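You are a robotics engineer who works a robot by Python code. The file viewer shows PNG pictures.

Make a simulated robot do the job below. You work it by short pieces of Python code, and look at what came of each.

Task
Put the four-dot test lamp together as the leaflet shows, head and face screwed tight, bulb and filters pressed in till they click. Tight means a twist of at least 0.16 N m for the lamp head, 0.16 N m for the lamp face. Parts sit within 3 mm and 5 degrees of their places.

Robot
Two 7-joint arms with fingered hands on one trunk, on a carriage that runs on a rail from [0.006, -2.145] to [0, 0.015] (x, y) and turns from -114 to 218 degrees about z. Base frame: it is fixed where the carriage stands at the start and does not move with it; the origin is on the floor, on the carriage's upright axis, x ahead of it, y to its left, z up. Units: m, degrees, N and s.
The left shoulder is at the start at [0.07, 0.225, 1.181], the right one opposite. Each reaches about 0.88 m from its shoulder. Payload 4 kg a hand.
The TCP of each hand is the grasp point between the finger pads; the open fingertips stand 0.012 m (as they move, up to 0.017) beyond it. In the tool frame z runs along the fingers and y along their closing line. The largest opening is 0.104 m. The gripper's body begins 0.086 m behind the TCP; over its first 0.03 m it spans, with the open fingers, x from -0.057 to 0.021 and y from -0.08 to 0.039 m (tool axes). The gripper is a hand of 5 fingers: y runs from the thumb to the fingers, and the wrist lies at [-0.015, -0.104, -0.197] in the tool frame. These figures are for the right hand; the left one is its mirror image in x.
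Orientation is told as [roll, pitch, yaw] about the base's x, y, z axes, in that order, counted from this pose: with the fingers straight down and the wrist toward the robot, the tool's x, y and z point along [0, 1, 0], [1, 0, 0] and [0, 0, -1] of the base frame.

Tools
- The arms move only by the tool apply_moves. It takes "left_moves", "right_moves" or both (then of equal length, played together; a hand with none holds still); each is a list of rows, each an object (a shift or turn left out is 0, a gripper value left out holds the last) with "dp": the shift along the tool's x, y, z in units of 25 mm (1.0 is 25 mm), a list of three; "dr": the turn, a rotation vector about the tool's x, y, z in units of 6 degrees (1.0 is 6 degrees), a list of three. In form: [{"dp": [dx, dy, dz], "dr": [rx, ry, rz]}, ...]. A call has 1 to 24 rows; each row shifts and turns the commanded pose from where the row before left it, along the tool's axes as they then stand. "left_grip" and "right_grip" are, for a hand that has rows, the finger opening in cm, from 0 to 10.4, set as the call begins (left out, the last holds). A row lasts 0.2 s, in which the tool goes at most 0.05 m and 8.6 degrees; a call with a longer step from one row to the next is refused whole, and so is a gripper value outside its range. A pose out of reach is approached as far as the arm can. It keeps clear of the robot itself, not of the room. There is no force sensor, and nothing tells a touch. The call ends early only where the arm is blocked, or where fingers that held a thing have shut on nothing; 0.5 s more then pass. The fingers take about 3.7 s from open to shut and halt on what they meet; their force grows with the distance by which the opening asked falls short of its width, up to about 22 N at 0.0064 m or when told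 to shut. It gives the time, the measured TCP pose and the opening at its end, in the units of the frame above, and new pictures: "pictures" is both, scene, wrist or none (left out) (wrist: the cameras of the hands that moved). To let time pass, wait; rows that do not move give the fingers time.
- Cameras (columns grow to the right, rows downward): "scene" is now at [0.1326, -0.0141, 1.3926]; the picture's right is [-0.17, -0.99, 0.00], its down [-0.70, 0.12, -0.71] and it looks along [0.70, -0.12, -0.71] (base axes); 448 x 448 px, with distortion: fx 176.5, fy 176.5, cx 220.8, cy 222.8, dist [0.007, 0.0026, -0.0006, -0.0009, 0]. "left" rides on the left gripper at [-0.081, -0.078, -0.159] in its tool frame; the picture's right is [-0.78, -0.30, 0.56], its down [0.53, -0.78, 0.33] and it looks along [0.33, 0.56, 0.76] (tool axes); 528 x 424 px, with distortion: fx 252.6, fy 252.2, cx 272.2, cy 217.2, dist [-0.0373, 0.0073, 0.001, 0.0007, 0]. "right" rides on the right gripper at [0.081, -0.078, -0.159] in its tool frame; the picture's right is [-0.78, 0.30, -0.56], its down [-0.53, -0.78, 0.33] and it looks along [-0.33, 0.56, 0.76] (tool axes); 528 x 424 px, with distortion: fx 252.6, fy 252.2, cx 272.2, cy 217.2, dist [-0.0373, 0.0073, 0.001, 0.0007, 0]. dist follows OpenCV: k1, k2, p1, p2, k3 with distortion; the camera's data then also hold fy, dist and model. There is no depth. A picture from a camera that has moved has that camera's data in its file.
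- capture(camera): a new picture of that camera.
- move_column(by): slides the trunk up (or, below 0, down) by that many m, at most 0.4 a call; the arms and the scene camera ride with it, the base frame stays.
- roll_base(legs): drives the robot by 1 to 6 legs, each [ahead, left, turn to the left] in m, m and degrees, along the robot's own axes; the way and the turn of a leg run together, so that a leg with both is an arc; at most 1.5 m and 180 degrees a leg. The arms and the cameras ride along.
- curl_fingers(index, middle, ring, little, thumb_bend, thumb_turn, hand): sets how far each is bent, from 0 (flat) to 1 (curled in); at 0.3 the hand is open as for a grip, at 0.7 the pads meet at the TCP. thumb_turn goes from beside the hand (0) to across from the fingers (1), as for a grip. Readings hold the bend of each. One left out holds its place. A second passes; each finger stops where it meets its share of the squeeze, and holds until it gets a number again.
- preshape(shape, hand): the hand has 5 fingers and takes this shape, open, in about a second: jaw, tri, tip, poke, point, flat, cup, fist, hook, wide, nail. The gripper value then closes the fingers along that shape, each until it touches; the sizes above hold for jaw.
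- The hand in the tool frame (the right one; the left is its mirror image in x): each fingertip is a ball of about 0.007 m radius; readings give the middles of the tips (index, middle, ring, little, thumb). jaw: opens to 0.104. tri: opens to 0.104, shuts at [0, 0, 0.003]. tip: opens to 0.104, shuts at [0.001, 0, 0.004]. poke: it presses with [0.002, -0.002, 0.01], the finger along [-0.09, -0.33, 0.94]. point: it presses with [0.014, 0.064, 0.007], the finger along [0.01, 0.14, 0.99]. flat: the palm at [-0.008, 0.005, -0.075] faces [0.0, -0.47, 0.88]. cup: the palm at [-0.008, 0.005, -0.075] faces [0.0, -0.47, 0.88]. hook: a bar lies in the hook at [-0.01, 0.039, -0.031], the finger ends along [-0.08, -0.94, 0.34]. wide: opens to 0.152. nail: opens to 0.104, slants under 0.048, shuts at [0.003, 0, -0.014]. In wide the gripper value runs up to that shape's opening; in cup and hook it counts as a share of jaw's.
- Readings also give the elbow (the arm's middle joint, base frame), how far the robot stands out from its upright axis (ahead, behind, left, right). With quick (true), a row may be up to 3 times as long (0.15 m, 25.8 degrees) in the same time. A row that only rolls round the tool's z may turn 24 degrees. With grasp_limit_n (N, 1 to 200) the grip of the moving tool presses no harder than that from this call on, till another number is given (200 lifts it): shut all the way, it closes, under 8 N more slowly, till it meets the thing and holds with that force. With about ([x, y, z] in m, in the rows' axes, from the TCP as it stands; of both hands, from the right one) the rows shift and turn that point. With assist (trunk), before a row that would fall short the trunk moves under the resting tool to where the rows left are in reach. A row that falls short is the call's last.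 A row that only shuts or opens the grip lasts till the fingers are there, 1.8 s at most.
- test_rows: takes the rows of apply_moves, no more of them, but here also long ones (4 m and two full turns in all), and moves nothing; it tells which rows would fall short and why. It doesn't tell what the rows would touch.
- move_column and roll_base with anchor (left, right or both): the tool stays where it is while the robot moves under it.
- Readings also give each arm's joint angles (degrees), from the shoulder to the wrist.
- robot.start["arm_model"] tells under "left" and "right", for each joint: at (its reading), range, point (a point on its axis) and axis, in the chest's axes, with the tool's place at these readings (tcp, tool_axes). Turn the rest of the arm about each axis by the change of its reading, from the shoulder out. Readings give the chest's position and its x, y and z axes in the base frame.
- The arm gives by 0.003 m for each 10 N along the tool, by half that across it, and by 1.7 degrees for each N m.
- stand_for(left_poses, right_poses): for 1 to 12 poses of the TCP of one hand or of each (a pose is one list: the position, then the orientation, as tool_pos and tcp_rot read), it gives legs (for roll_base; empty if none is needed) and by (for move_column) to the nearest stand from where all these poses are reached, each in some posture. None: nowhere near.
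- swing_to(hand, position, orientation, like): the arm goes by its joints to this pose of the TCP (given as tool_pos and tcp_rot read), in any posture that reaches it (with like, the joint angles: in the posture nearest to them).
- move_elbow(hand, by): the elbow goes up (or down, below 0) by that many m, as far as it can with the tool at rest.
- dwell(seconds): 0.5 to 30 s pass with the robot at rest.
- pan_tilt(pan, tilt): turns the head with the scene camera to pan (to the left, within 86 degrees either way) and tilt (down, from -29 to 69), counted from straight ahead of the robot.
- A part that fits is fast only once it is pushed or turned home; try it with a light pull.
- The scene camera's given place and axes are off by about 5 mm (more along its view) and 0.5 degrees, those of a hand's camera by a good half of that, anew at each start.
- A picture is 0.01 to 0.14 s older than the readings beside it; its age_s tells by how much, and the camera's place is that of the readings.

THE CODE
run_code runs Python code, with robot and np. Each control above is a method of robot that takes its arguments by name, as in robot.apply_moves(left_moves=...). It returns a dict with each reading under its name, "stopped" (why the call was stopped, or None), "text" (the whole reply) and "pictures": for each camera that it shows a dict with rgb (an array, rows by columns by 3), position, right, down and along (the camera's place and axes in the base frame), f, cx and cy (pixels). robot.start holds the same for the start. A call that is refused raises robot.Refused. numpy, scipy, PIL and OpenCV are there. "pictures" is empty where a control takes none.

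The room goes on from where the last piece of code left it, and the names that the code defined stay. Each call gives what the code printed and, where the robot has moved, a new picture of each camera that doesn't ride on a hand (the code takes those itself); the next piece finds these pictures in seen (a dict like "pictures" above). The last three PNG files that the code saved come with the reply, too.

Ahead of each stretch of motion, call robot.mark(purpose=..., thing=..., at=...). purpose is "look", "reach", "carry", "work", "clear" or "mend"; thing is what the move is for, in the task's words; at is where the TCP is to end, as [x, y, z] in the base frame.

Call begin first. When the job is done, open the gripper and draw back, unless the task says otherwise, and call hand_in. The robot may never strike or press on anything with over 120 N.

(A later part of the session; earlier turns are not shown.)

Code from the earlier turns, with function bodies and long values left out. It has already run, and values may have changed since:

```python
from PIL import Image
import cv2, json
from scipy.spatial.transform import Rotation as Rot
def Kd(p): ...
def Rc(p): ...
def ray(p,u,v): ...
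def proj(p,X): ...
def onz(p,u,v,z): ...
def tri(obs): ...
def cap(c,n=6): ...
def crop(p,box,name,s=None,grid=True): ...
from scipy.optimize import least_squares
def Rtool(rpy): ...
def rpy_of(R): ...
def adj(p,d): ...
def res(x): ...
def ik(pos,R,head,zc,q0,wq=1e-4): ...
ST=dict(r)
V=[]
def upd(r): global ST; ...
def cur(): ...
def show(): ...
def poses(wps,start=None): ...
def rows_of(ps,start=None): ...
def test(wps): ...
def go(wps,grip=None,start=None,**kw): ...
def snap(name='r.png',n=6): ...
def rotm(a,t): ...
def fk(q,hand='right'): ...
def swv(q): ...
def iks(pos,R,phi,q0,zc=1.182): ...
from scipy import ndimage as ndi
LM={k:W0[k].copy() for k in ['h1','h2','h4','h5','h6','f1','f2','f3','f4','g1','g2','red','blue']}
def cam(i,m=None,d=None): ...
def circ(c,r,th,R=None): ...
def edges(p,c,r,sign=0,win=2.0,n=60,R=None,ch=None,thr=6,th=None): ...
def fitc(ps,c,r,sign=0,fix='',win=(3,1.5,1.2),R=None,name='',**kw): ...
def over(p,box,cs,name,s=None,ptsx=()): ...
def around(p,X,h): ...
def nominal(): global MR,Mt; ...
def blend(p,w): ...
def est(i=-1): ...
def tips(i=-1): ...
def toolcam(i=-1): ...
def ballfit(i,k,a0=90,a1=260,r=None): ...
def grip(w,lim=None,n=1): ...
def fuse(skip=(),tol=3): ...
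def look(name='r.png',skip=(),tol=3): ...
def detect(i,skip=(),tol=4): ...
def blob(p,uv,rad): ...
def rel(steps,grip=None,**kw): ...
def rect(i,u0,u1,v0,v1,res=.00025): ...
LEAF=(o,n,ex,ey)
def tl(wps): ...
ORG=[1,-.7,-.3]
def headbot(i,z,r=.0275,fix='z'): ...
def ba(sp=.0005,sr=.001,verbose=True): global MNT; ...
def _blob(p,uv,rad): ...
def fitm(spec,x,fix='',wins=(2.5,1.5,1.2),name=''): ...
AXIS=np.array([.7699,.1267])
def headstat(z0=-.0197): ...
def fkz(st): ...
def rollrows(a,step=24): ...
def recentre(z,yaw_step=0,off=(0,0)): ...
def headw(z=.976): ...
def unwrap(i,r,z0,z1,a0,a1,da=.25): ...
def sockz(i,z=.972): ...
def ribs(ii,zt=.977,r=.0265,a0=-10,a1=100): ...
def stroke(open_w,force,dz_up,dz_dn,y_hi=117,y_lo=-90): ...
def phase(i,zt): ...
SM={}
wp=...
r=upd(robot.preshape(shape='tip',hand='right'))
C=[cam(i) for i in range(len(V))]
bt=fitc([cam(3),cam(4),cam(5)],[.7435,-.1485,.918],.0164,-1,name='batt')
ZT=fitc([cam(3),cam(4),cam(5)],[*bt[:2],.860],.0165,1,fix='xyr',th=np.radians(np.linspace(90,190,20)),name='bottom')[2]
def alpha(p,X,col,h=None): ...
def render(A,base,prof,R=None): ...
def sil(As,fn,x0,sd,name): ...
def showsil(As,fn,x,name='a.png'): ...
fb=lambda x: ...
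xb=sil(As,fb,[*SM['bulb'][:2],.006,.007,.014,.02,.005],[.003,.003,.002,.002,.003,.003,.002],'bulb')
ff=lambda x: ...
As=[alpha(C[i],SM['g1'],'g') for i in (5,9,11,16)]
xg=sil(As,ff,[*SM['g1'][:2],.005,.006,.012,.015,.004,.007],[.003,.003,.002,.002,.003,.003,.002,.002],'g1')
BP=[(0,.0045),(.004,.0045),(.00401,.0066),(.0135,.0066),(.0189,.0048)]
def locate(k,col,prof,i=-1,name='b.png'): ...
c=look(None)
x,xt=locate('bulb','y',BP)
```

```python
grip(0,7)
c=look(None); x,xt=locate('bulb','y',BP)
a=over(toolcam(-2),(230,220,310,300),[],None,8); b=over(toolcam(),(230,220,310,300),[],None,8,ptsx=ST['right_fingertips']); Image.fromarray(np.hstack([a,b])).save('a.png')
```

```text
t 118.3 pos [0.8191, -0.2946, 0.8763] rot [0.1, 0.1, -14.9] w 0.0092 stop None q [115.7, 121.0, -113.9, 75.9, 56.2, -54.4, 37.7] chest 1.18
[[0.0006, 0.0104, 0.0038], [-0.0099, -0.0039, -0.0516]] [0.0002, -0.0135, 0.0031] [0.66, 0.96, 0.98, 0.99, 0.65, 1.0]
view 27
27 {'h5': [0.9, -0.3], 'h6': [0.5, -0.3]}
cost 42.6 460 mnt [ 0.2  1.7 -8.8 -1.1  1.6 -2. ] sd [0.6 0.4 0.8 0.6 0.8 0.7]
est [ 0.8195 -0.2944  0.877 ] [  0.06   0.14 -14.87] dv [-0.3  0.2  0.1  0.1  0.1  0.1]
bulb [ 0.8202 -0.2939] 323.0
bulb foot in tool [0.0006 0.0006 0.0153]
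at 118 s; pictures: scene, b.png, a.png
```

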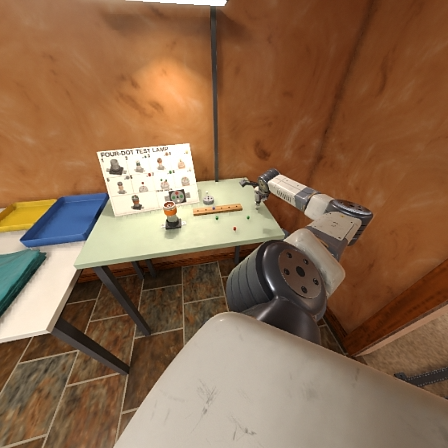

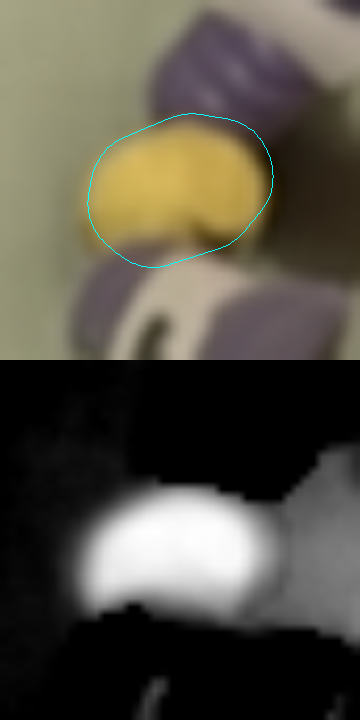

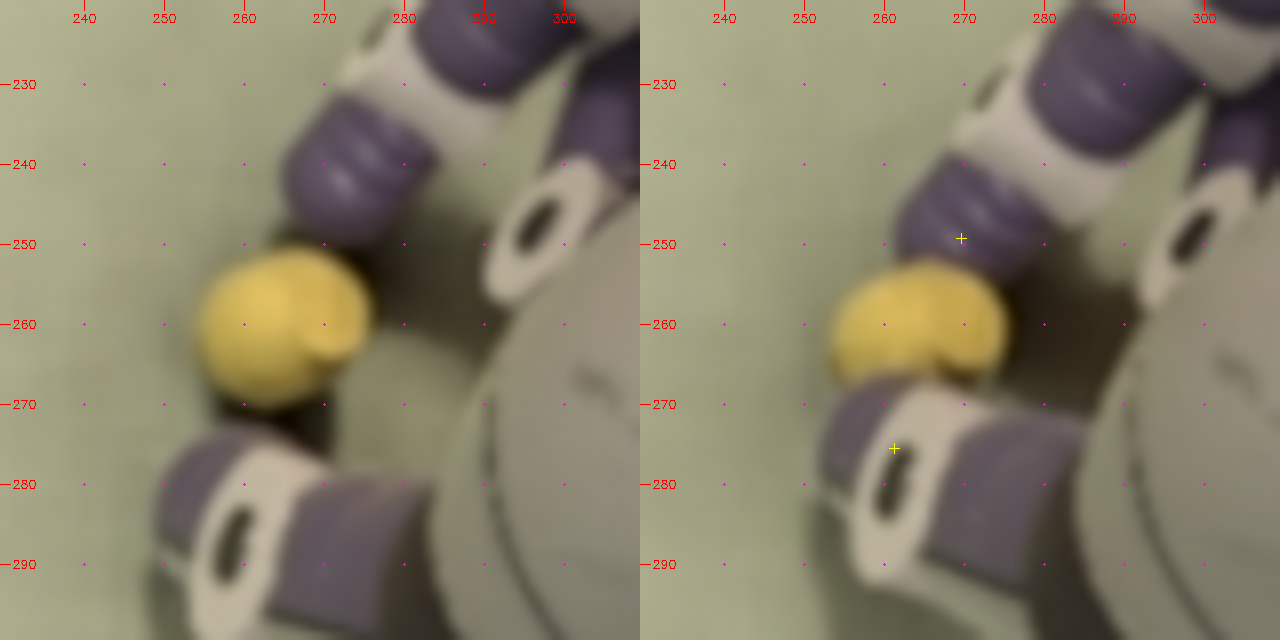

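```python
robot.mark(purpose='carry',thing='bulb',at=[*AXIS,.982])
t,R=est()
wp=[([t[0],t[1],.893],[0,0,-15],.008),([.815,-.27,.93],[0,0,-18],.025),([.785,-.01,1.008],[0,0,-40],.045),([.772,.10,1.012],[0,0,-50],.04),([*AXIS,1.004],[0,0,-52],.016),([*AXIS,.989],[0,0,-52],.008)]
test(wp); go(wp,start=est()); print(ST['right_fingertips'])
c=look()
t,R=est(); print('socket in tool',R.T@(np.r_[AXIS,.968]-t))
a=over(toolcam(-2),(230,220,310,300),[],None,8); b=over(c,(230,220,310,300),[[*AXIS,.968,.008],[*AXIS,.968,.0047],[*AXIS,.974,.0217]],None,8); Image.fromarray(np.hstack([a,b])).save('a.png')
```

```text
every row is in reach
right fingertips at the last pose, as now bent (base frame): [[0.779, 0.12, 0.985], [0.762, 0.125, 1.041], [0.747, 0.118, 1.049], [0.738, 0.112, 1.055], [0.763, 0.138, 0.986]]
t 122.5 pos [0.7715, 0.1278, 0.989] rot [0.3, 0.1, -52.2] w 0.0092 stop None q [104.5, 64.2, -110.4, 78.1, 65.8, -103.2, 119.5] chest 1.1819
  err mm [1.6 1.1 0. ] rows 19
[[0.0006, 0.0104, 0.0038], [-0.0077, -0.0018, -0.0596], [-0.0251, -0.0043, -0.0659], [-0.0368, -0.0057, -0.0712], [0.0002, -0.0135, 0.0031]]
view 28
28 {'h1': [0.3, 0.2], 'f1': [0.2, 0.1], 'f2': [0.2, 0.2], 'f3': [0.1, 0.1], 'f4': [0.2, 0.0], 'Lr': [0.3, 0.1], 'Lg1': [0.4, 0.1], 'Lg2': [0.2, 0.2], 'Lw': [0.4, 0.1], 'Pg1': [0.7, 0.2]}
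cost 43.8 480 mnt [ 0.2  1.7 -8.8 -1.   1.7 -2. ] sd [0.6 0.4 0.8 0.6 0.7 0.7]
est [0.7716 0.1278 0.9887] [ 2.700e-01  5.000e-02 -5.217e+01] dv [ 0.1  0.2 -0.1 -0.  -0.1  0.2]
socket in tool [-0.00210934 -0.00020554  0.02071369]
at 123 s; pictures: scene, r.png, a.png
```

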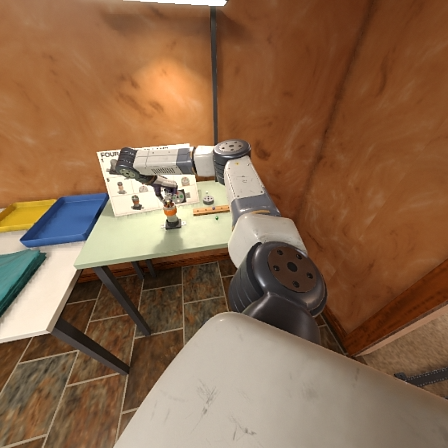

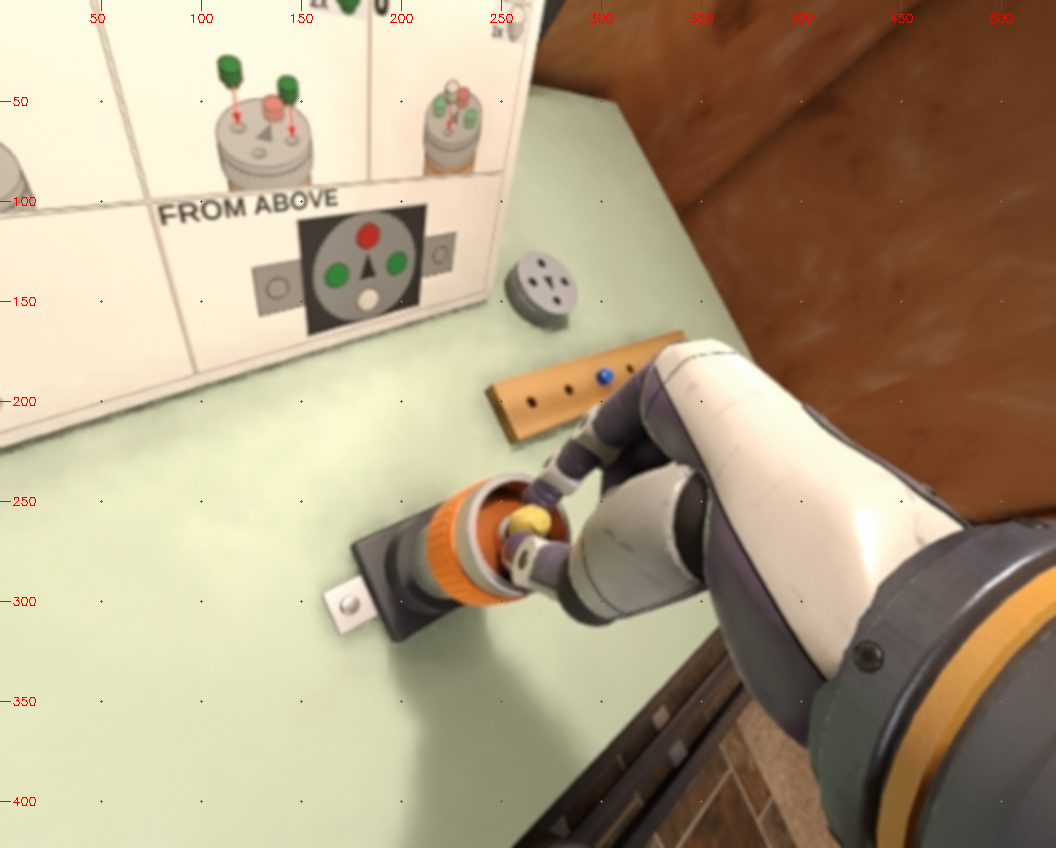

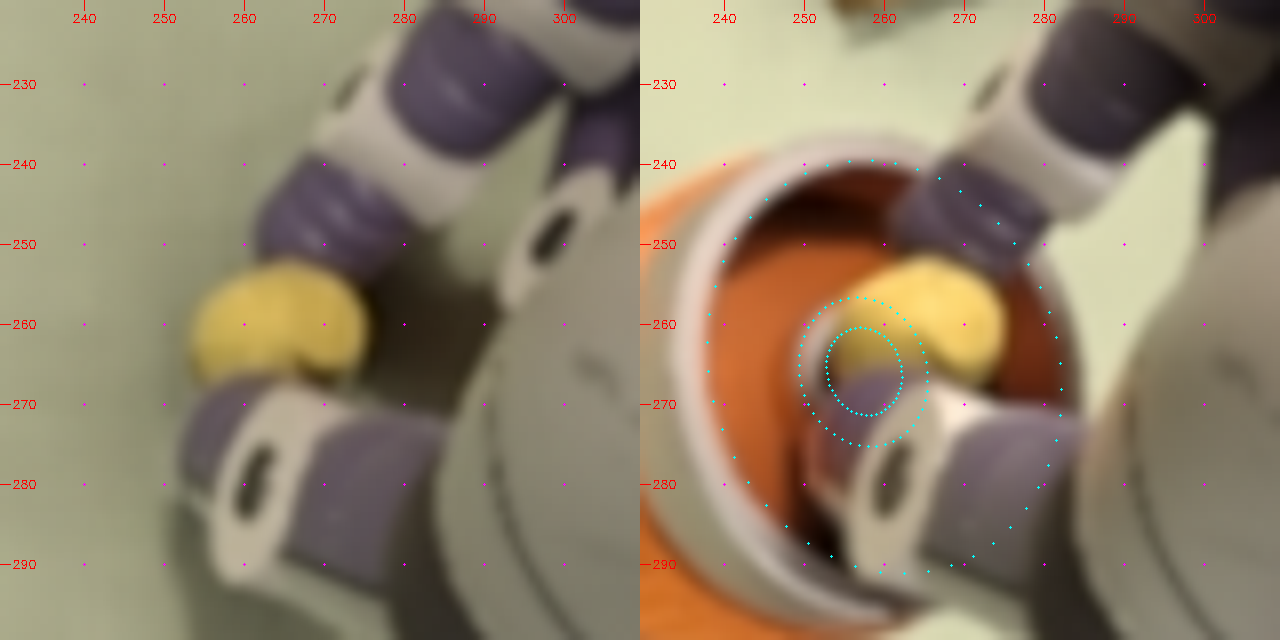

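```python
def outline(p,ctr,angs,ch,r0=4,r1=14):
    out=[]; s=np.arange(r0,r1,.1)
    for a in np.radians(angs):
        b=np.array([np.cos(a),np.sin(a)]); xy=ctr+s[:,None]*b
        I=np.array([ndi.map_coordinates(p['avg'][...,k],[xy[:,1],xy[:,0]],order=3) for k in range(3)]).T@np.array(ch)
        g=I[:-10]-I[10:]; out.append(xy[g.argmax()+5])
    return np.array(out)
def sdist(p,base,R,prof,E):
    th=np.linspace(0,2*np.pi,48,endpoint=False); U=[proj(p,circ(np.array(base)+R[:,2]*z,r,th,R)) for z,r in prof]
    H=[cv2.convexHull(np.r_[a,b].astype(np.float32)) for a,b in zip(U[:-1],U[1:])]
    return np.array([max(cv2.pointPolygonTest(h,(float(e[0]),float(e[1])),True) for h in H) for e in E])
FL=np.diag([1,-1,-1.])
def inhand(i0,i1,foot,prof,ch,angs=range(170,385,8),name='a.png',hc=.010):
    p0,p1=toolcam(i0),toolcam(i1); foot=np.array(foot); ctr=proj(p0,foot-[0,0,.010])[0]
    E0=outline(p0,ctr,angs,ch); E1=outline(p1,ctr+[-.3,1],angs,ch); d0=sdist(p0,foot,FL,prof,E0); ok=abs(d0-np.median(d0))<1.2
    def pose(y):
        y=y-10; R=Rot.from_rotvec([np.radians(y[3]*5),np.radians(y[4]*5),0]).as_matrix()@FL; return foot-[0,0,hc]+y[:3]/1000-R[:,2]*hc,R
    s=least_squares(lambda y:np.r_[((sdist(p1,*pose(y),prof,E1)-d0)/.25)[ok],(y-10)/[3,3,.3,2,2]],np.full(5,10.),diff_step=.005,loss='soft_l1')
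    b,R=pose(s.x); print('shift mm',(s.x[:3]-10).round(2),'up axis',R[:,2].round(3),'foot',b.round(4),'res',np.median(abs(s.fun)).round(2),'d0',np.median(d0).round(2),ok.sum())
    ims=[]
    for p,E,(bb,RR) in ((p0,E0,(foot,FL)),(p1,E1,(b,R))):
        bx=(int(ctr[0])-20,int(ctr[1])-20,int(ctr[0])+20,int(ctr[1])+20); im=over(p,bx,[([*(bb+RR[:,2]*z),r],RR) for z,r in prof],None,16)
        for e in E: cv2.circle(im,(int((e[0]-bx[0]+.5)*16),int((e[1]-bx[1]+.5)*16)),2,(255,0,0),-1)
        ims.append(im)
    Image.fromarray(np.hstack(ims)).save(name); return b,R
bf,bR=inhand(26,27,[.0004,.0007,.0156],BP,[.7,.5,-.2])
```

```text
shift mm [ 0.06 -1.59 -0.01] up axis [-0.036  0.01  -0.999] foot [ 0.0008 -0.001   0.0156] res 0.36 d0 0.21 27
at 123 s; pictures: a.png
```

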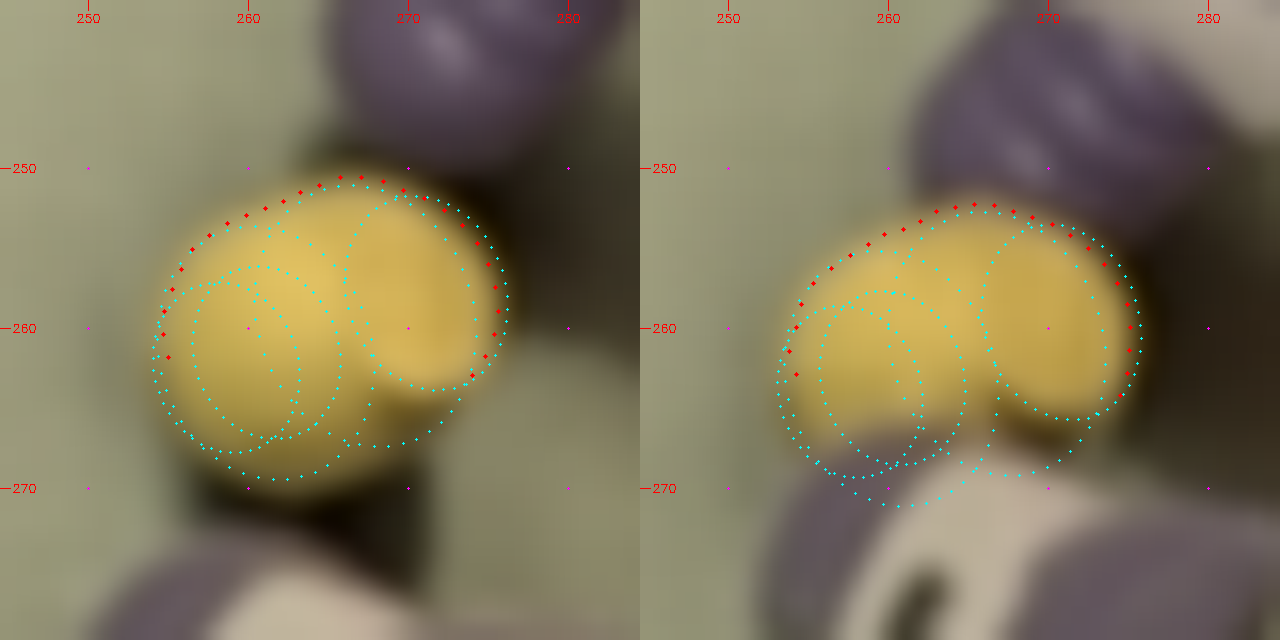

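```python
def rimxy():
    c=cam(-1); t,R=est(); y=rpy_of(R)[2]
    a=fitc([c],[*AXIS,.974],.0218,1,fix='zr',ch=[0,.5,.5],th=np.radians(np.linspace(y-25,y+175,50)),name='rim',win=(2,1.2)); s=R.T@(np.r_[a[:2],.968]-t); print('socket in tool',s.round(4),(R.T@(np.r_[AXIS,.968]-t)).round(4)); return s
print(fitc([cam(i) for i in (23,24)],[*AXIS,.968],.008,1,ch=ORG,fix='z'))
s=rimxy(); bf=np.array([.0006,-.0009,.0156])
d=s-bf; rel([([d[0],d[1],d[2]-.0012],2)])
c=look(None); s=rimxy(); print(s-bf)
over(c,(230,220,310,300),[[*AXIS,.968,.008],[*AXIS,.974,.0217]],'a.png',10);
```

```text
[0.7696 0.1271 0.968  0.0081] n [60, 46] mad 0.19
[0.76958776 0.1271193  0.968      0.00806629]
rim [0.7695 0.1271 0.974  0.0218] n [43] mad 0.09
socket in tool [-0.0022 -0.0008  0.0207] [-0.0021 -0.0002  0.0207]
t 123.2 pos [0.7691, 0.1266, 0.9834] rot [0.3, 0.1, -52.2] w 0.0092 stop None q [104.0, 64.7, -110.4, 79.0, 65.7, -103.0, 120.2] chest 1.1819
view 29
29 {'h1': [-0.2, 0.2], 'f1': [-0.2, 0.0], 'f2': [-0.1, 0.2], 'f3': [-0.1, 0.0], 'f4': [-0.2, 0.1], 'Lr': [-0.2, 0.2], 'Lg1': [-0.1, 0.1], 'Lg2': [-0.2, 0.1], 'Lw': [-0.1, 0.1], 'Pg1': [-0.2, 0.2]}
cost 45.0 500 mnt [ 0.2  1.7 -8.8 -1.   1.7 -2. ] sd [0.6 0.4 0.8 0.6 0.7 0.7]
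est [0.7693 0.126  0.9839] [ 2.500e-01  3.000e-02 -5.218e+01] dv [ 0.  -0.1  0.1 -0.3  0.   0.1]
rim [0.7696 0.1272 0.974  0.0218] n [43] mad 0.07
socket in tool [ 0.0009 -0.0008  0.0159] [ 0.0009 -0.0001  0.0159]
[0.00033164 0.00013499 0.00027347]
at 123 s; pictures: scene, a.png
```

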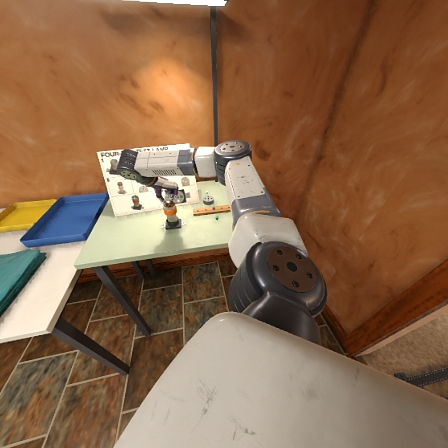

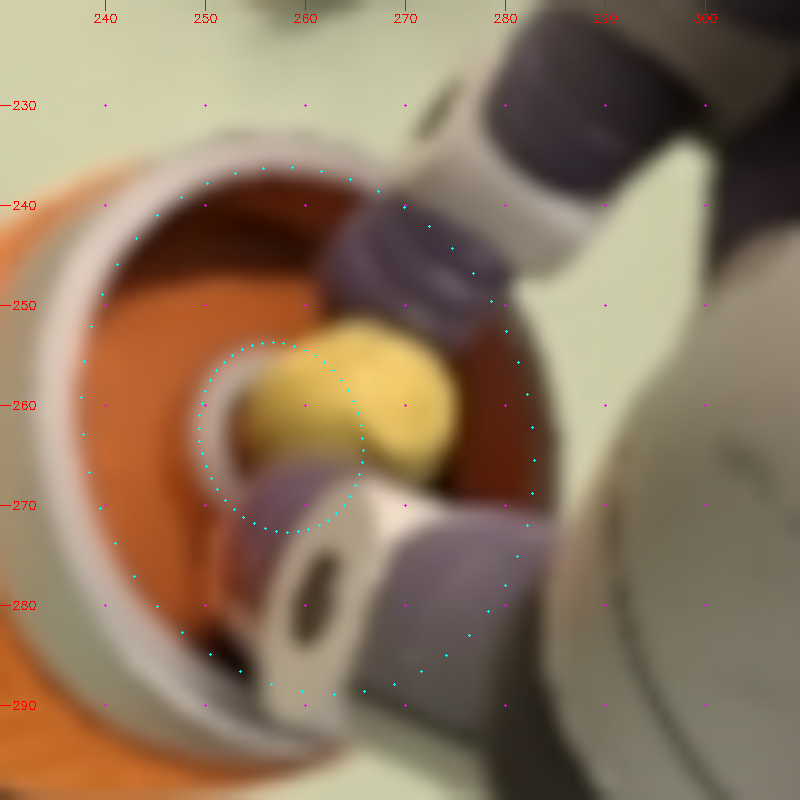

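```python
AXIS=np.array([.7696,.1271])
robot.mark(purpose='work',thing='bulb',at=[*AXIS,.979])
rel([([.0002,0,.0045],3)]); print(ST['right_fingertips'])
c=look(None); s=rimxy(); print(s-bf)
def pair(name='a.png',box=(230,220,310,300),ii=(-2,-1),s=8): Image.fromarray(np.hstack([over(toolcam(i),box,[],None,s) for i in ii])).save(name)
pair()
```

```text
t 124.3 pos [0.7693, 0.1265, 0.9804] rot [0.3, 0.1, -52.2] w 0.0098 stop None q [104.5, 64.5, -111.9, 79.0, 66.2, -102.0, 120.7] chest 1.1821
[[0.0009, 0.0097, 0.0045], [-0.0077, -0.0018, -0.0596], [-0.0251, -0.0043, -0.0659], [-0.0368, -0.0057, -0.0712], [-0.0002, -0.0136, 0.0029]]
view 30
30 {'h1': [0.0, 0.2], 'f1': [0.1, 0.1], 'f2': [-0.0, 0.1], 'f3': [0.1, 0.1], 'f4': [0.1, 0.0], 'Lr': [0.2, -0.0], 'Lg1': [0.2, -0.0], 'Lg2': [0.1, 0.0], 'Lw': [0.1, 0.0], 'Pg1': [0.3, -0.0]}
cost 46.0 520 mnt [ 0.1  1.7 -8.8 -1.   1.8 -2.1] sd [0.6 0.4 0.8 0.6 0.7 0.7]
est [0.7693 0.126  0.9804] [ 2.900e-01  3.000e-02 -5.216e+01] dv [ 0.   0.1 -0.1 -0.3  0.1  0.4]
rim [0.7695 0.1272 0.974  0.0218] n [46] mad 0.02
socket in tool [ 0.0008 -0.0008  0.0124] [ 0.0008 -0.0007  0.0124]
[ 2.07273784e-04  5.87098362e-05 -3.22616014e-03]
at 124 s; pictures: scene, a.png
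```

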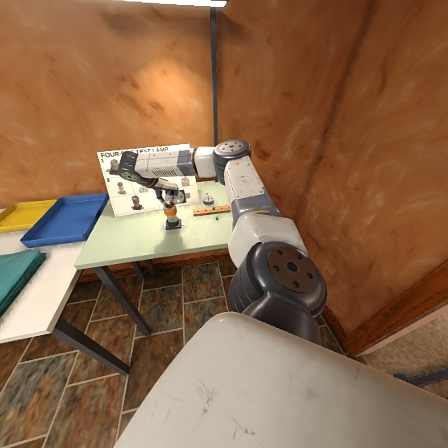

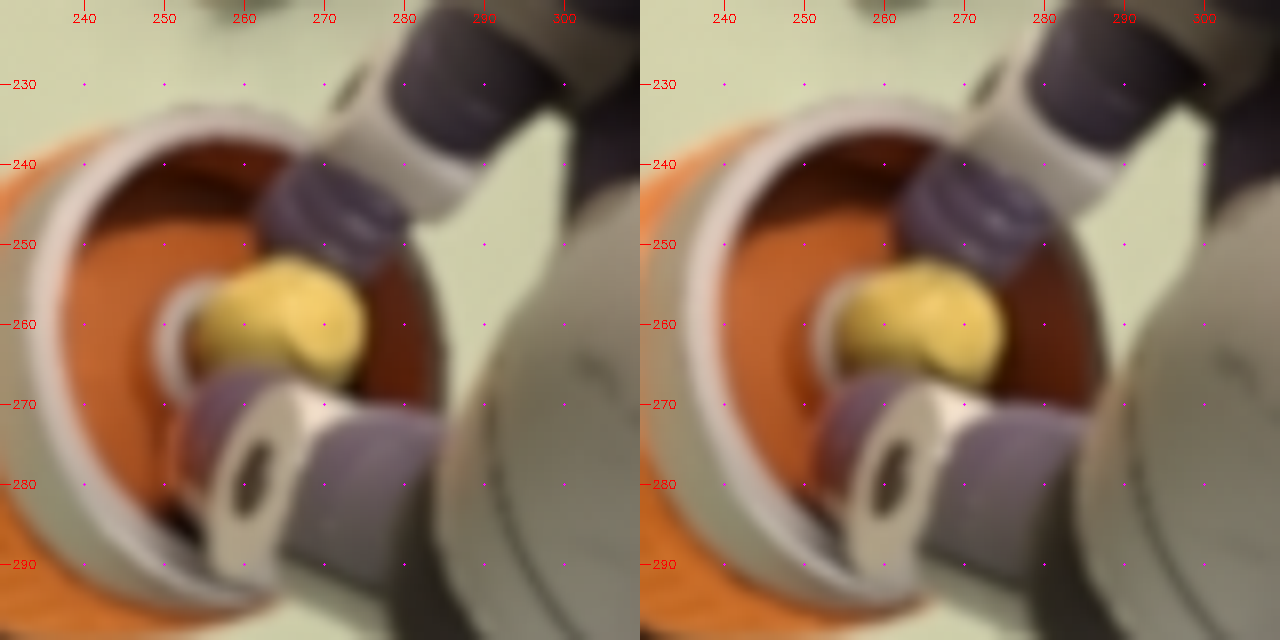

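```python
rel([([0,0,0],1),([0,0,.003],3)],grip=0,grasp_limit_n=12); print(ST['right_fingertips'])
c=look(None); s=rimxy(); print(s-bf)
pair()
```

```text
t 125.4 pos [0.7698, 0.1257, 0.9772] rot [0.3, 0.0, -52.2] w 0.0097 stop None q [104.1, 64.4, -111.9, 79.0, 66.2, -101.8, 120.9] chest 1.1821
[[0.0017, 0.0103, 0.0036], [-0.0077, -0.0018, -0.0596], [-0.0251, -0.0043, -0.0659], [-0.0368, -0.0057, -0.0712], [-0.0002, -0.0134, 0.0027]]
view 31
31 {'h1': [-0.3, 0.2], 'f1': [-0.4, 0.1], 'f2': [-0.3, 0.2], 'f3': [-0.4, 0.1], 'f4': [-0.2, 0.1], 'Lr': [-0.4, 0.3], 'Lg1': [-0.3, 0.3], 'Lg2': [-0.4, 0.3], 'Lw': [-0.4, 0.3], 'Pg1': [-0.4, 0.8]}
cost 47.7 540 mnt [ 0.1  1.7 -8.8 -1.   1.7 -2.1] sd [0.6 0.4 0.8 0.6 0.7 0.7]
est [0.7694 0.1261 0.9781] [ 3.000e-01  2.000e-02 -5.221e+01] dv [ 0.  -0.1  0.6 -0.  -0.2 -0.5]
rim [0.7696 0.1273 0.974  0.0218] n [49] mad 0.1
socket in tool [ 0.0009 -0.0008  0.0101] [ 0.0007 -0.0006  0.0101]
[ 2.63445285e-04  5.88886844e-05 -5.51429844e-03]
at 125 s; pictures: scene, a.png
```

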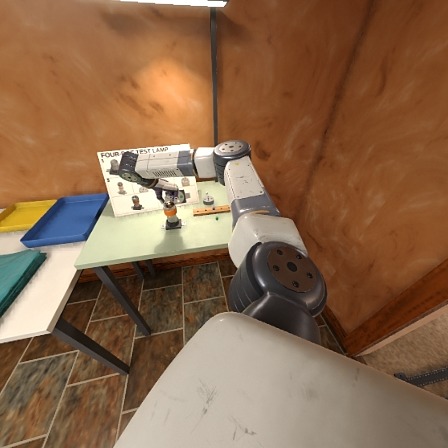

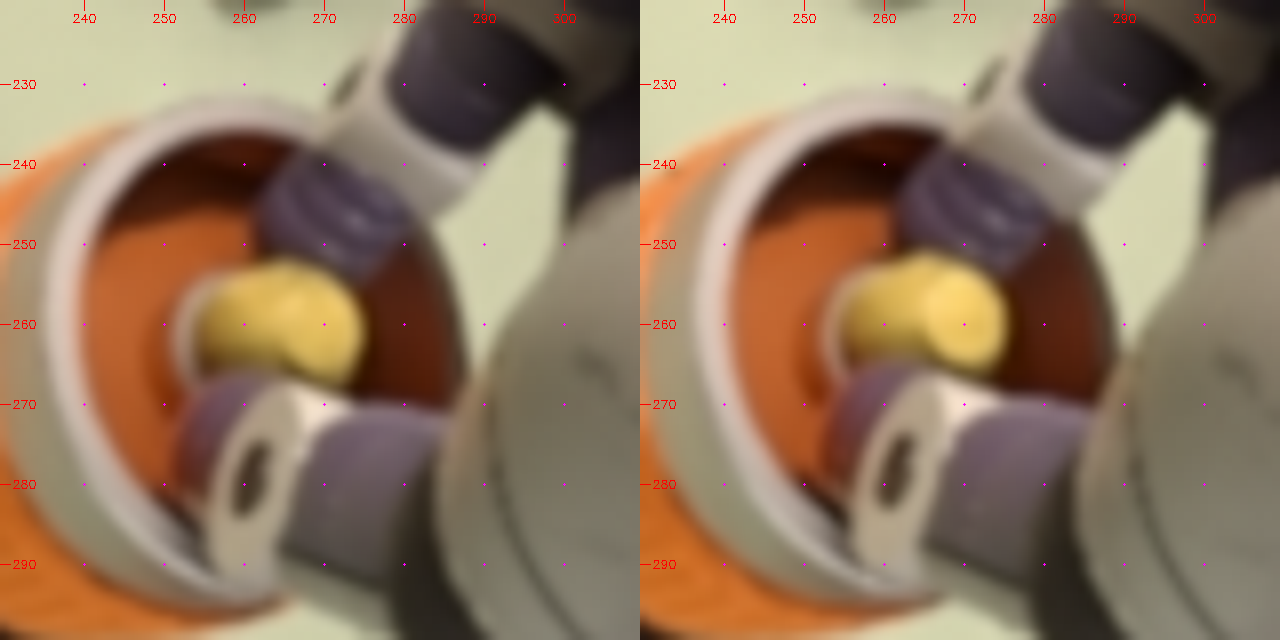

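```python
c23=cam(23)
fitc([c23],[*AXIS,.962],.0047,-1,fix='xyr',ch=[1,0,0],th=np.radians(np.linspace(170,280,30)),thr=2,name='socket floor')
rel([([0,0,.0022],2)]); print(ST['right_fingertips'])
c=look(None); s=rimxy(); print(s-bf)
def seat(i,i0,foot0,prof,ch,xy,z0,angs=range(200,385,8)):
    p0=toolcam(i0); c=cam(i); foot0=np.array(foot0)
    d0=sdist(p0,foot0,FL,prof,outline(p0,proj(p0,foot0-[0,0,.010])[0],angs,ch)); E=outline(c,proj(c,[*xy,z0+.010])[0],angs,ch)
    s=least_squares(lambda y:(sdist(c,np.r_[xy,z0+(y[0]-10)/1000],np.eye(3),prof,E)-d0)/.25,[10.],diff_step=.005,loss='cauchy')
    z=z0+(s.x[0]-10)/1000; print(i,'foot z',round(z,4),np.median(abs(s.fun)).round(2)); return z
for i,z in ((29,.968),(30,.965),(31,.963),(32,.9625)): seat(i,26,[.0004,.0007,.0156],BP,[.5,.7,-.7],AXIS,z)
pair()
```

```text
socket floor [0.7696 0.1271 0.961  0.0047] n [30] mad 0.1
t 126.1 pos [0.7697, 0.1258, 0.9767] rot [0.1, -0.2, -52.2] w 0.0097 stop None q [103.9, 64.2, -111.9, 78.6, 66.0, -101.8, 120.8] chest 1.1838
[[0.0016, 0.0105, 0.0043], [-0.0077, -0.0018, -0.0596], [-0.0251, -0.0043, -0.0659], [-0.0368, -0.0057, -0.0712], [-0.0002, -0.0134, 0.0027]]
view 32
32 {'h1': [0.1, 0.2], 'f1': [-0.1, 0.2], 'f2': [-0.1, 0.2], 'f3': [0.0, 0.3], 'f4': [-0.1, 0.1], 'Lr': [0.1, 0.3], 'Lg1': [0.2, 0.2], 'Lg2': [0.1, 0.3], 'Lw': [0.2, 0.2], 'Pg1': [0.4, 0.5]}
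cost 49.5 560 mnt [ 0.1  1.7 -8.8 -1.   1.9 -2.1] sd [0.6 0.4 0.8 0.6 0.7 0.7]
est [0.7694 0.126  0.9777] [  0.14  -0.27 -52.18] dv [ 0.1  0.3  0.2 -0.5 -0.2 -0. ]
rim [0.7696 0.1271 0.974  0.0218] n [46] mad 0.12
socket in tool [ 0.0008 -0.0007  0.0097] [ 0.0008 -0.0008  0.0097]
[ 0.0002213   0.00017591 -0.00586313]
29 foot z 0.9685 0.83
30 foot z 0.964 0.93
31 foot z 0.9631 0.85
32 foot z 0.9636 0.93
at 126 s; pictures: scene, a.png
```

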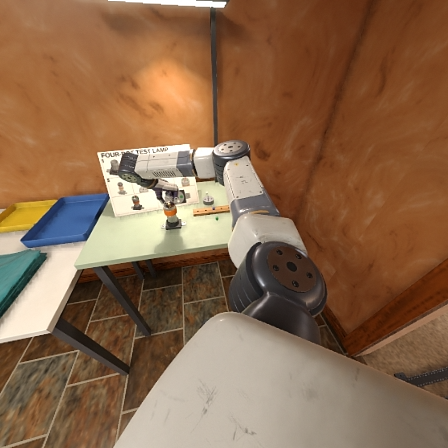

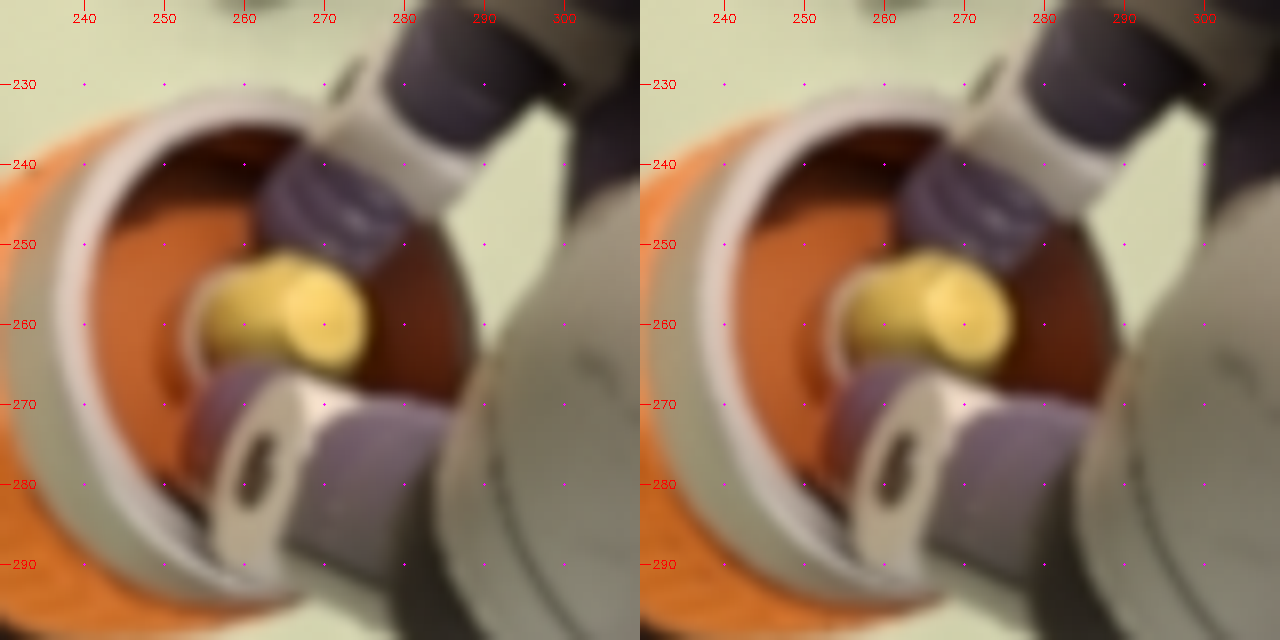

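```python
rel([([0,0,-.0033],2),([0,0,0],1),([0,0,-.0032],3)],grip=0,grasp_limit_n=2.5); print(ST['right_fingertips'])
c=look(None); s=rimxy()
seat(len(V)-1,26,[.0004,.0007,.0156],BP,[.5,.7,-.7],AXIS,.964)
pair()
```

```text
t 127.5 pos [0.7698, 0.1263, 0.9794] rot [-0.1, -0.2, -52.1] w 0.0087 stop None q [104.2, 64.2, -111.7, 78.8, 66.1, -102.4, 120.5] chest 1.1824
[[0.0009, 0.0114, 0.0042], [-0.0079, -0.0029, -0.0533], [-0.0251, -0.0055, -0.0601], [-0.0359, -0.0067, -0.0661], [-0.0002, -0.0134, 0.0028]]
view 33
33 {'h1': [-0.6, 0.3], 'f1': [-0.6, 0.2], 'f2': [-0.6, 0.2], 'f3': [-0.5, 0.3], 'f4': [-0.6, 0.2], 'Lr': [-0.6, 0.3], 'Lg1': [-0.6, 0.4], 'Lg2': [-0.7, 0.4], 'Lw': [-0.6, 0.3], 'Pg1': [-0.8, 0.5]}
cost 51.2 580 mnt [ 0.1  1.7 -8.8 -1.   1.9 -2.1] sd [0.6 0.4 0.8 0.5 0.7 0.7]
est [0.7695 0.1261 0.9797] [ -0.11  -0.27 -52.12] dv [-0.  -0.3  0.4 -0.9 -0.2 -0.4]
rim [0.7695 0.1271 0.974  0.0218] n [46] mad 0.09
socket in tool [ 0.0007 -0.0009  0.0117] [ 0.0007 -0.0008  0.0117]
33 foot z 0.9634 0.96
at 128 s; pictures: scene, a.png
```

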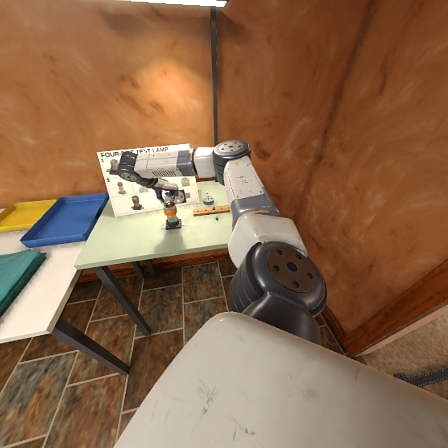

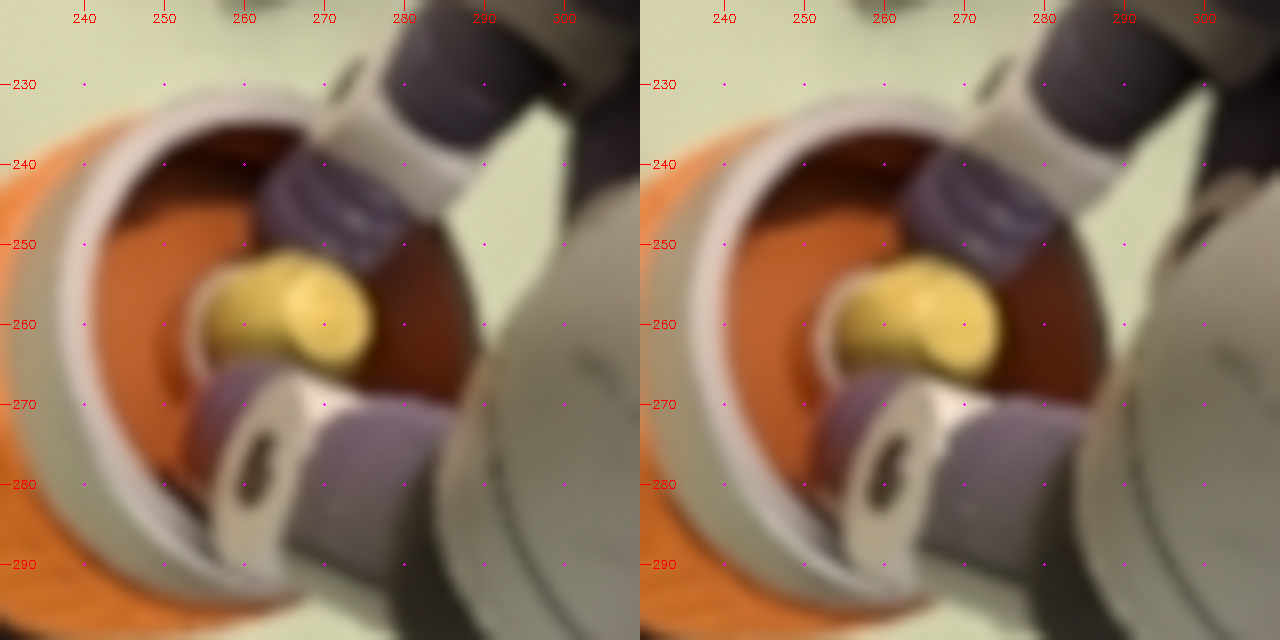

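```python
rel([([0,0,-.003],3)]); print(ST['right_fingertips'])
c=look(None); s=rimxy()
seat(len(V)-1,26,[.0004,.0007,.0156],BP,[.5,.7,-.7],AXIS,.964)
pair()
```

```text
t 128.7 pos [0.7688, 0.1255, 0.9851] rot [0.0, -0.3, -52.2] w 0.0085 stop None q [104.5, 64.3, -111.5, 78.8, 66.0, -102.9, 120.3] chest 1.1825
[[0.0006, 0.011, 0.0039], [-0.0079, -0.0029, -0.0533], [-0.0251, -0.0055, -0.0601], [-0.0359, -0.0067, -0.0661], [0.0002, -0.0128, 0.0037]]
view 34
34 {'h1': [0.4, 0.4], 'f1': [0.3, 0.2], 'f2': [0.3, 0.3], 'f3': [0.3, 0.2], 'f4': [0.4, 0.2], 'Lr': [0.4, 0.3], 'Lg1': [0.4, 0.4], 'Lg2': [0.4, 0.3], 'Lw': [0.4, 0.3], 'Pg1': [0.5, 0.3]}
cost 52.8 600 mnt [ 0.1  1.7 -8.8 -1.   1.9 -2.2] sd [0.6 0.4 0.8 0.5 0.7 0.7]
est [0.7693 0.1261 0.9844] [  0.06  -0.31 -52.16] dv [ 0.5  0.1 -0.3  0.3 -0.3  0.1]
rim [0.7695 0.1272 0.974  0.0218] n [42] mad 0.09
socket in tool [ 0.0008 -0.0009  0.0164] [ 0.0009 -0.0007  0.0164]
34 foot z 0.9632 1.18
at 129 s; pictures: scene, a.png
```

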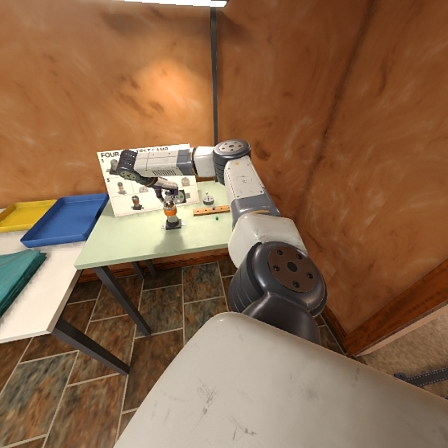

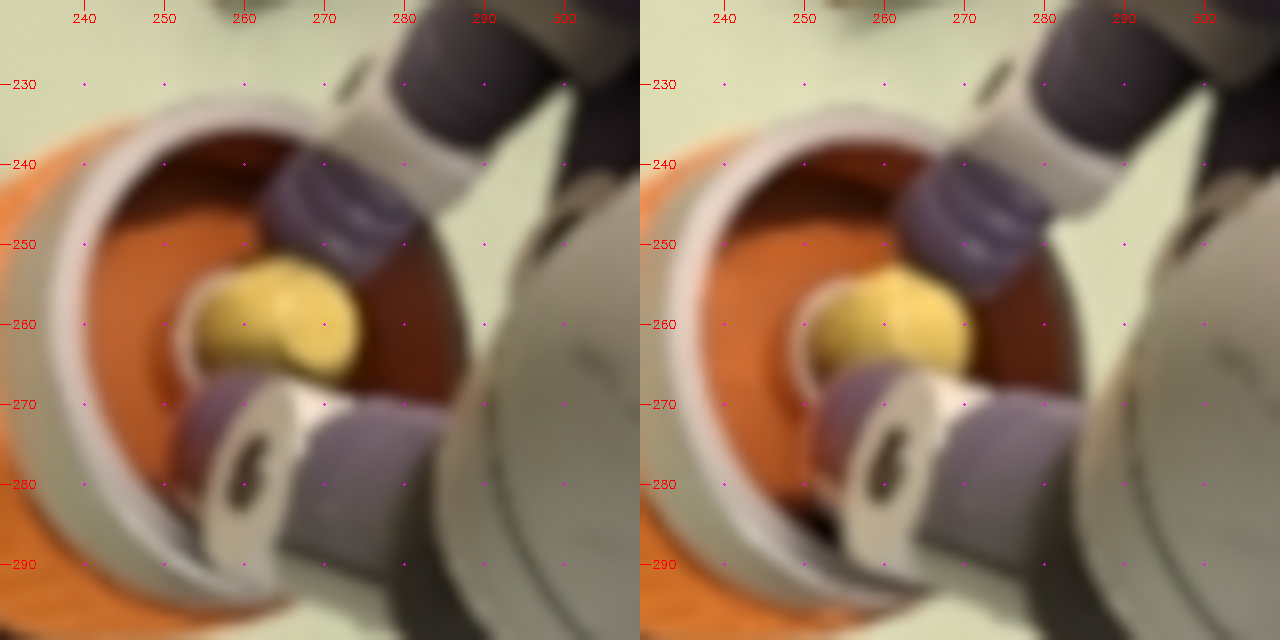

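```python
rel([([0,0,.0],1),([.0003,0,-.010],3)],grip=0)
rel([([0,0,0],1),([0,0,.009],5)],grip=0,grasp_limit_n=22); print(ST['right_fingertips'])
c=look(None); s=rimxy()
pair()
```

```text
t 130.2 pos [0.7689, 0.1258, 0.9927] rot [0.0, -0.3, -52.2] w 0.0 stop stopped in row 4 (right hand): the held thing left the tool; the commanded pose is now the measured one q [105.3, 64.4, -111.0, 79.0, 65.9, -104.0, 119.8] chest 1.1825
t 131.7 pos [0.7686, 0.1258, 0.9889] rot [0.4, -0.2, -52.3] w 0.0 stop None q [104.7, 64.5, -110.8, 79.0, 65.6, -103.4, 120.1] chest 1.1818
[[0.0017, 0.0016, 0.0036], [-0.0083, -0.0034, -0.05], [-0.0245, -0.0066, -0.0581], [-0.0361, -0.0076, -0.0637], [-0.0017, -0.0082, 0.0045]]
view 35
35 {'h1': [-0.4, 0.9], 'f1': [-0.2, 0.8], 'f2': [-0.3, 0.9], 'f3': [-0.4, 0.9], 'f4': [-0.3, 0.8], 'Lr': [-0.1, 1.2], 'Lg1': [-0.1, 1.1], 'Lg2': [-0.2, 1.1], 'Lw': [-0.1, 0.9], 'Pg1': [0.2, 1.9]}
cost 56.7 620 mnt [ 0.1  1.6 -8.8 -0.9  1.9 -2.2] sd [0.6 0.4 0.8 0.5 0.7 0.7]
est [0.7682 0.126  0.9902] [  0.4   -0.32 -52.22] dv [ 0.4  0.1  0.9 -1.  -0.5  0.6]
rim [0.7695 0.1273 0.974  0.0218] n [47] mad 0.1
socket in tool [ 0.0018 -0.0003  0.0222] [ 0.0017 -0.0002  0.0222]
at 132 s; pictures: scene, a.png
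```

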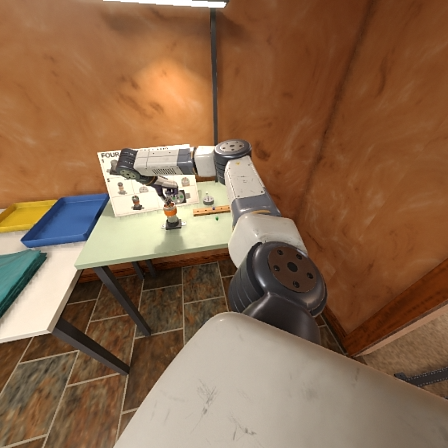

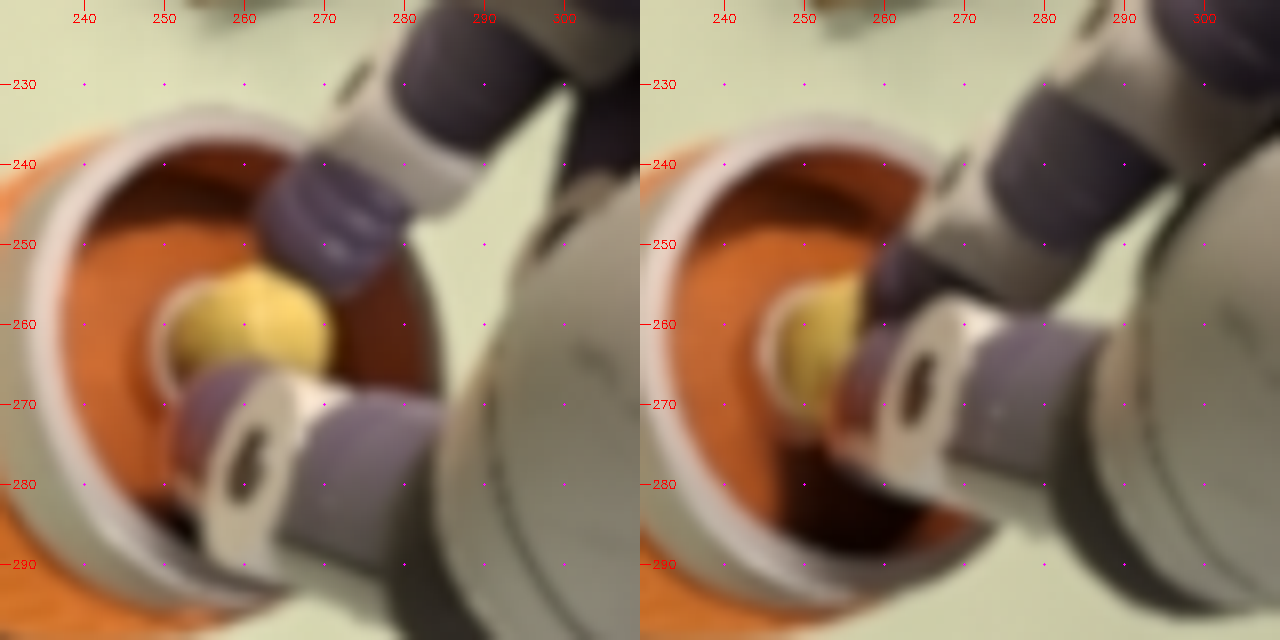

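```python
robot.mark(purpose='clear',thing='bulb',at=[.778,.115,1.012])
rel([([0,0,-.016],2),([0,.014,-.012],1)],grip=3.0)
r=upd(robot.preshape(shape='tri',hand='right'))
c=look(None)
seat(len(V)-1,26,[.0004,.0007,.0156],BP,[.5,.7,-.7],AXIS,.963)
over(c,around(c,[*AXIS,.97],40),[[*AXIS,.963+z,r] for z,r in BP[2:]],'a.png',10)
C=[cam(i) for i in range(len(V))]
FC=np.mean([LM[k] for k in ['f1','f2','f3','f4']],0); print(FC,[np.linalg.norm(LM[k]-FC).round(4) for k in ['f1','f2','f3','f4']])
ft=fitc([C[i] for i in (5,16,23,28)],FC,.0295,0,fix='z',name='face')
o,n,ex,ey=LEAF
print('leaflet corner',tri([(C[5],221,80.5),(C[16],140,114),(C[28],243,150)]))
wp=[([.90,-.04,.975],[0,0,-15],.04),([*FC[:2],.925],[0,0,-5],.025)]
test(wp+[([*FC[:2],.876],[0,0,-5],.025)])
```

```text
t 133.0 pos [0.7775, 0.1164, 1.0119] rot [0.0, -0.4, -52.2] w 0.0309 stop None q [106.8, 65.5, -109.7, 77.9, 64.7, -105.3, 116.4] chest 1.1824
view 36
36 {'h1': [0.1, 0.0], 'f1': [0.1, -0.0], 'f2': [0.0, -0.1], 'f3': [0.0, -0.0], 'f4': [0.0, -0.1], 'Lr': [-0.0, 0.1], 'Lg1': [0.0, 0.1], 'Lg2': [-0.0, 0.0], 'Lw': [-0.0, 0.1], 'Ig': [-0.0, -0.0], 'Pg1': [-0.1, 0.0]}
cost 57.7 642 mnt [ 0.1  1.7 -8.8 -0.9  1.9 -2.2] sd [0.6 0.4 0.8 0.5 0.6 0.7]
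est [0.7777 0.1153 1.0119] [ 2.000e-02 -3.500e-01 -5.218e+01] dv [ 0.2 -0.1 -0.1  0.3 -0.  -0.4]
36 foot z 0.9635 0.87
[ 0.9287229  -0.05769644  0.88346715] [np.float64(0.0175), np.float64(0.0175), np.float64(0.0175), np.float64(0.0175)]
face [ 0.9286 -0.0576  0.8835  0.0296] n [39, 52, 55, 54] mad 0.1
leaflet corner (array([ 0.93170965, -0.00808302,  0.86142958]), [0.0039, 0.0031, 0.0008])
every row is in reach
right fingertips at the last pose, as now bent (base frame): [[0.985, -0.056, 0.873], [0.981, -0.072, 0.872], [0.919, -0.083, 0.932], [0.917, -0.094, 0.938], [0.869, -0.053, 0.874]]
at 134 s; pictures: scene, a.png
```

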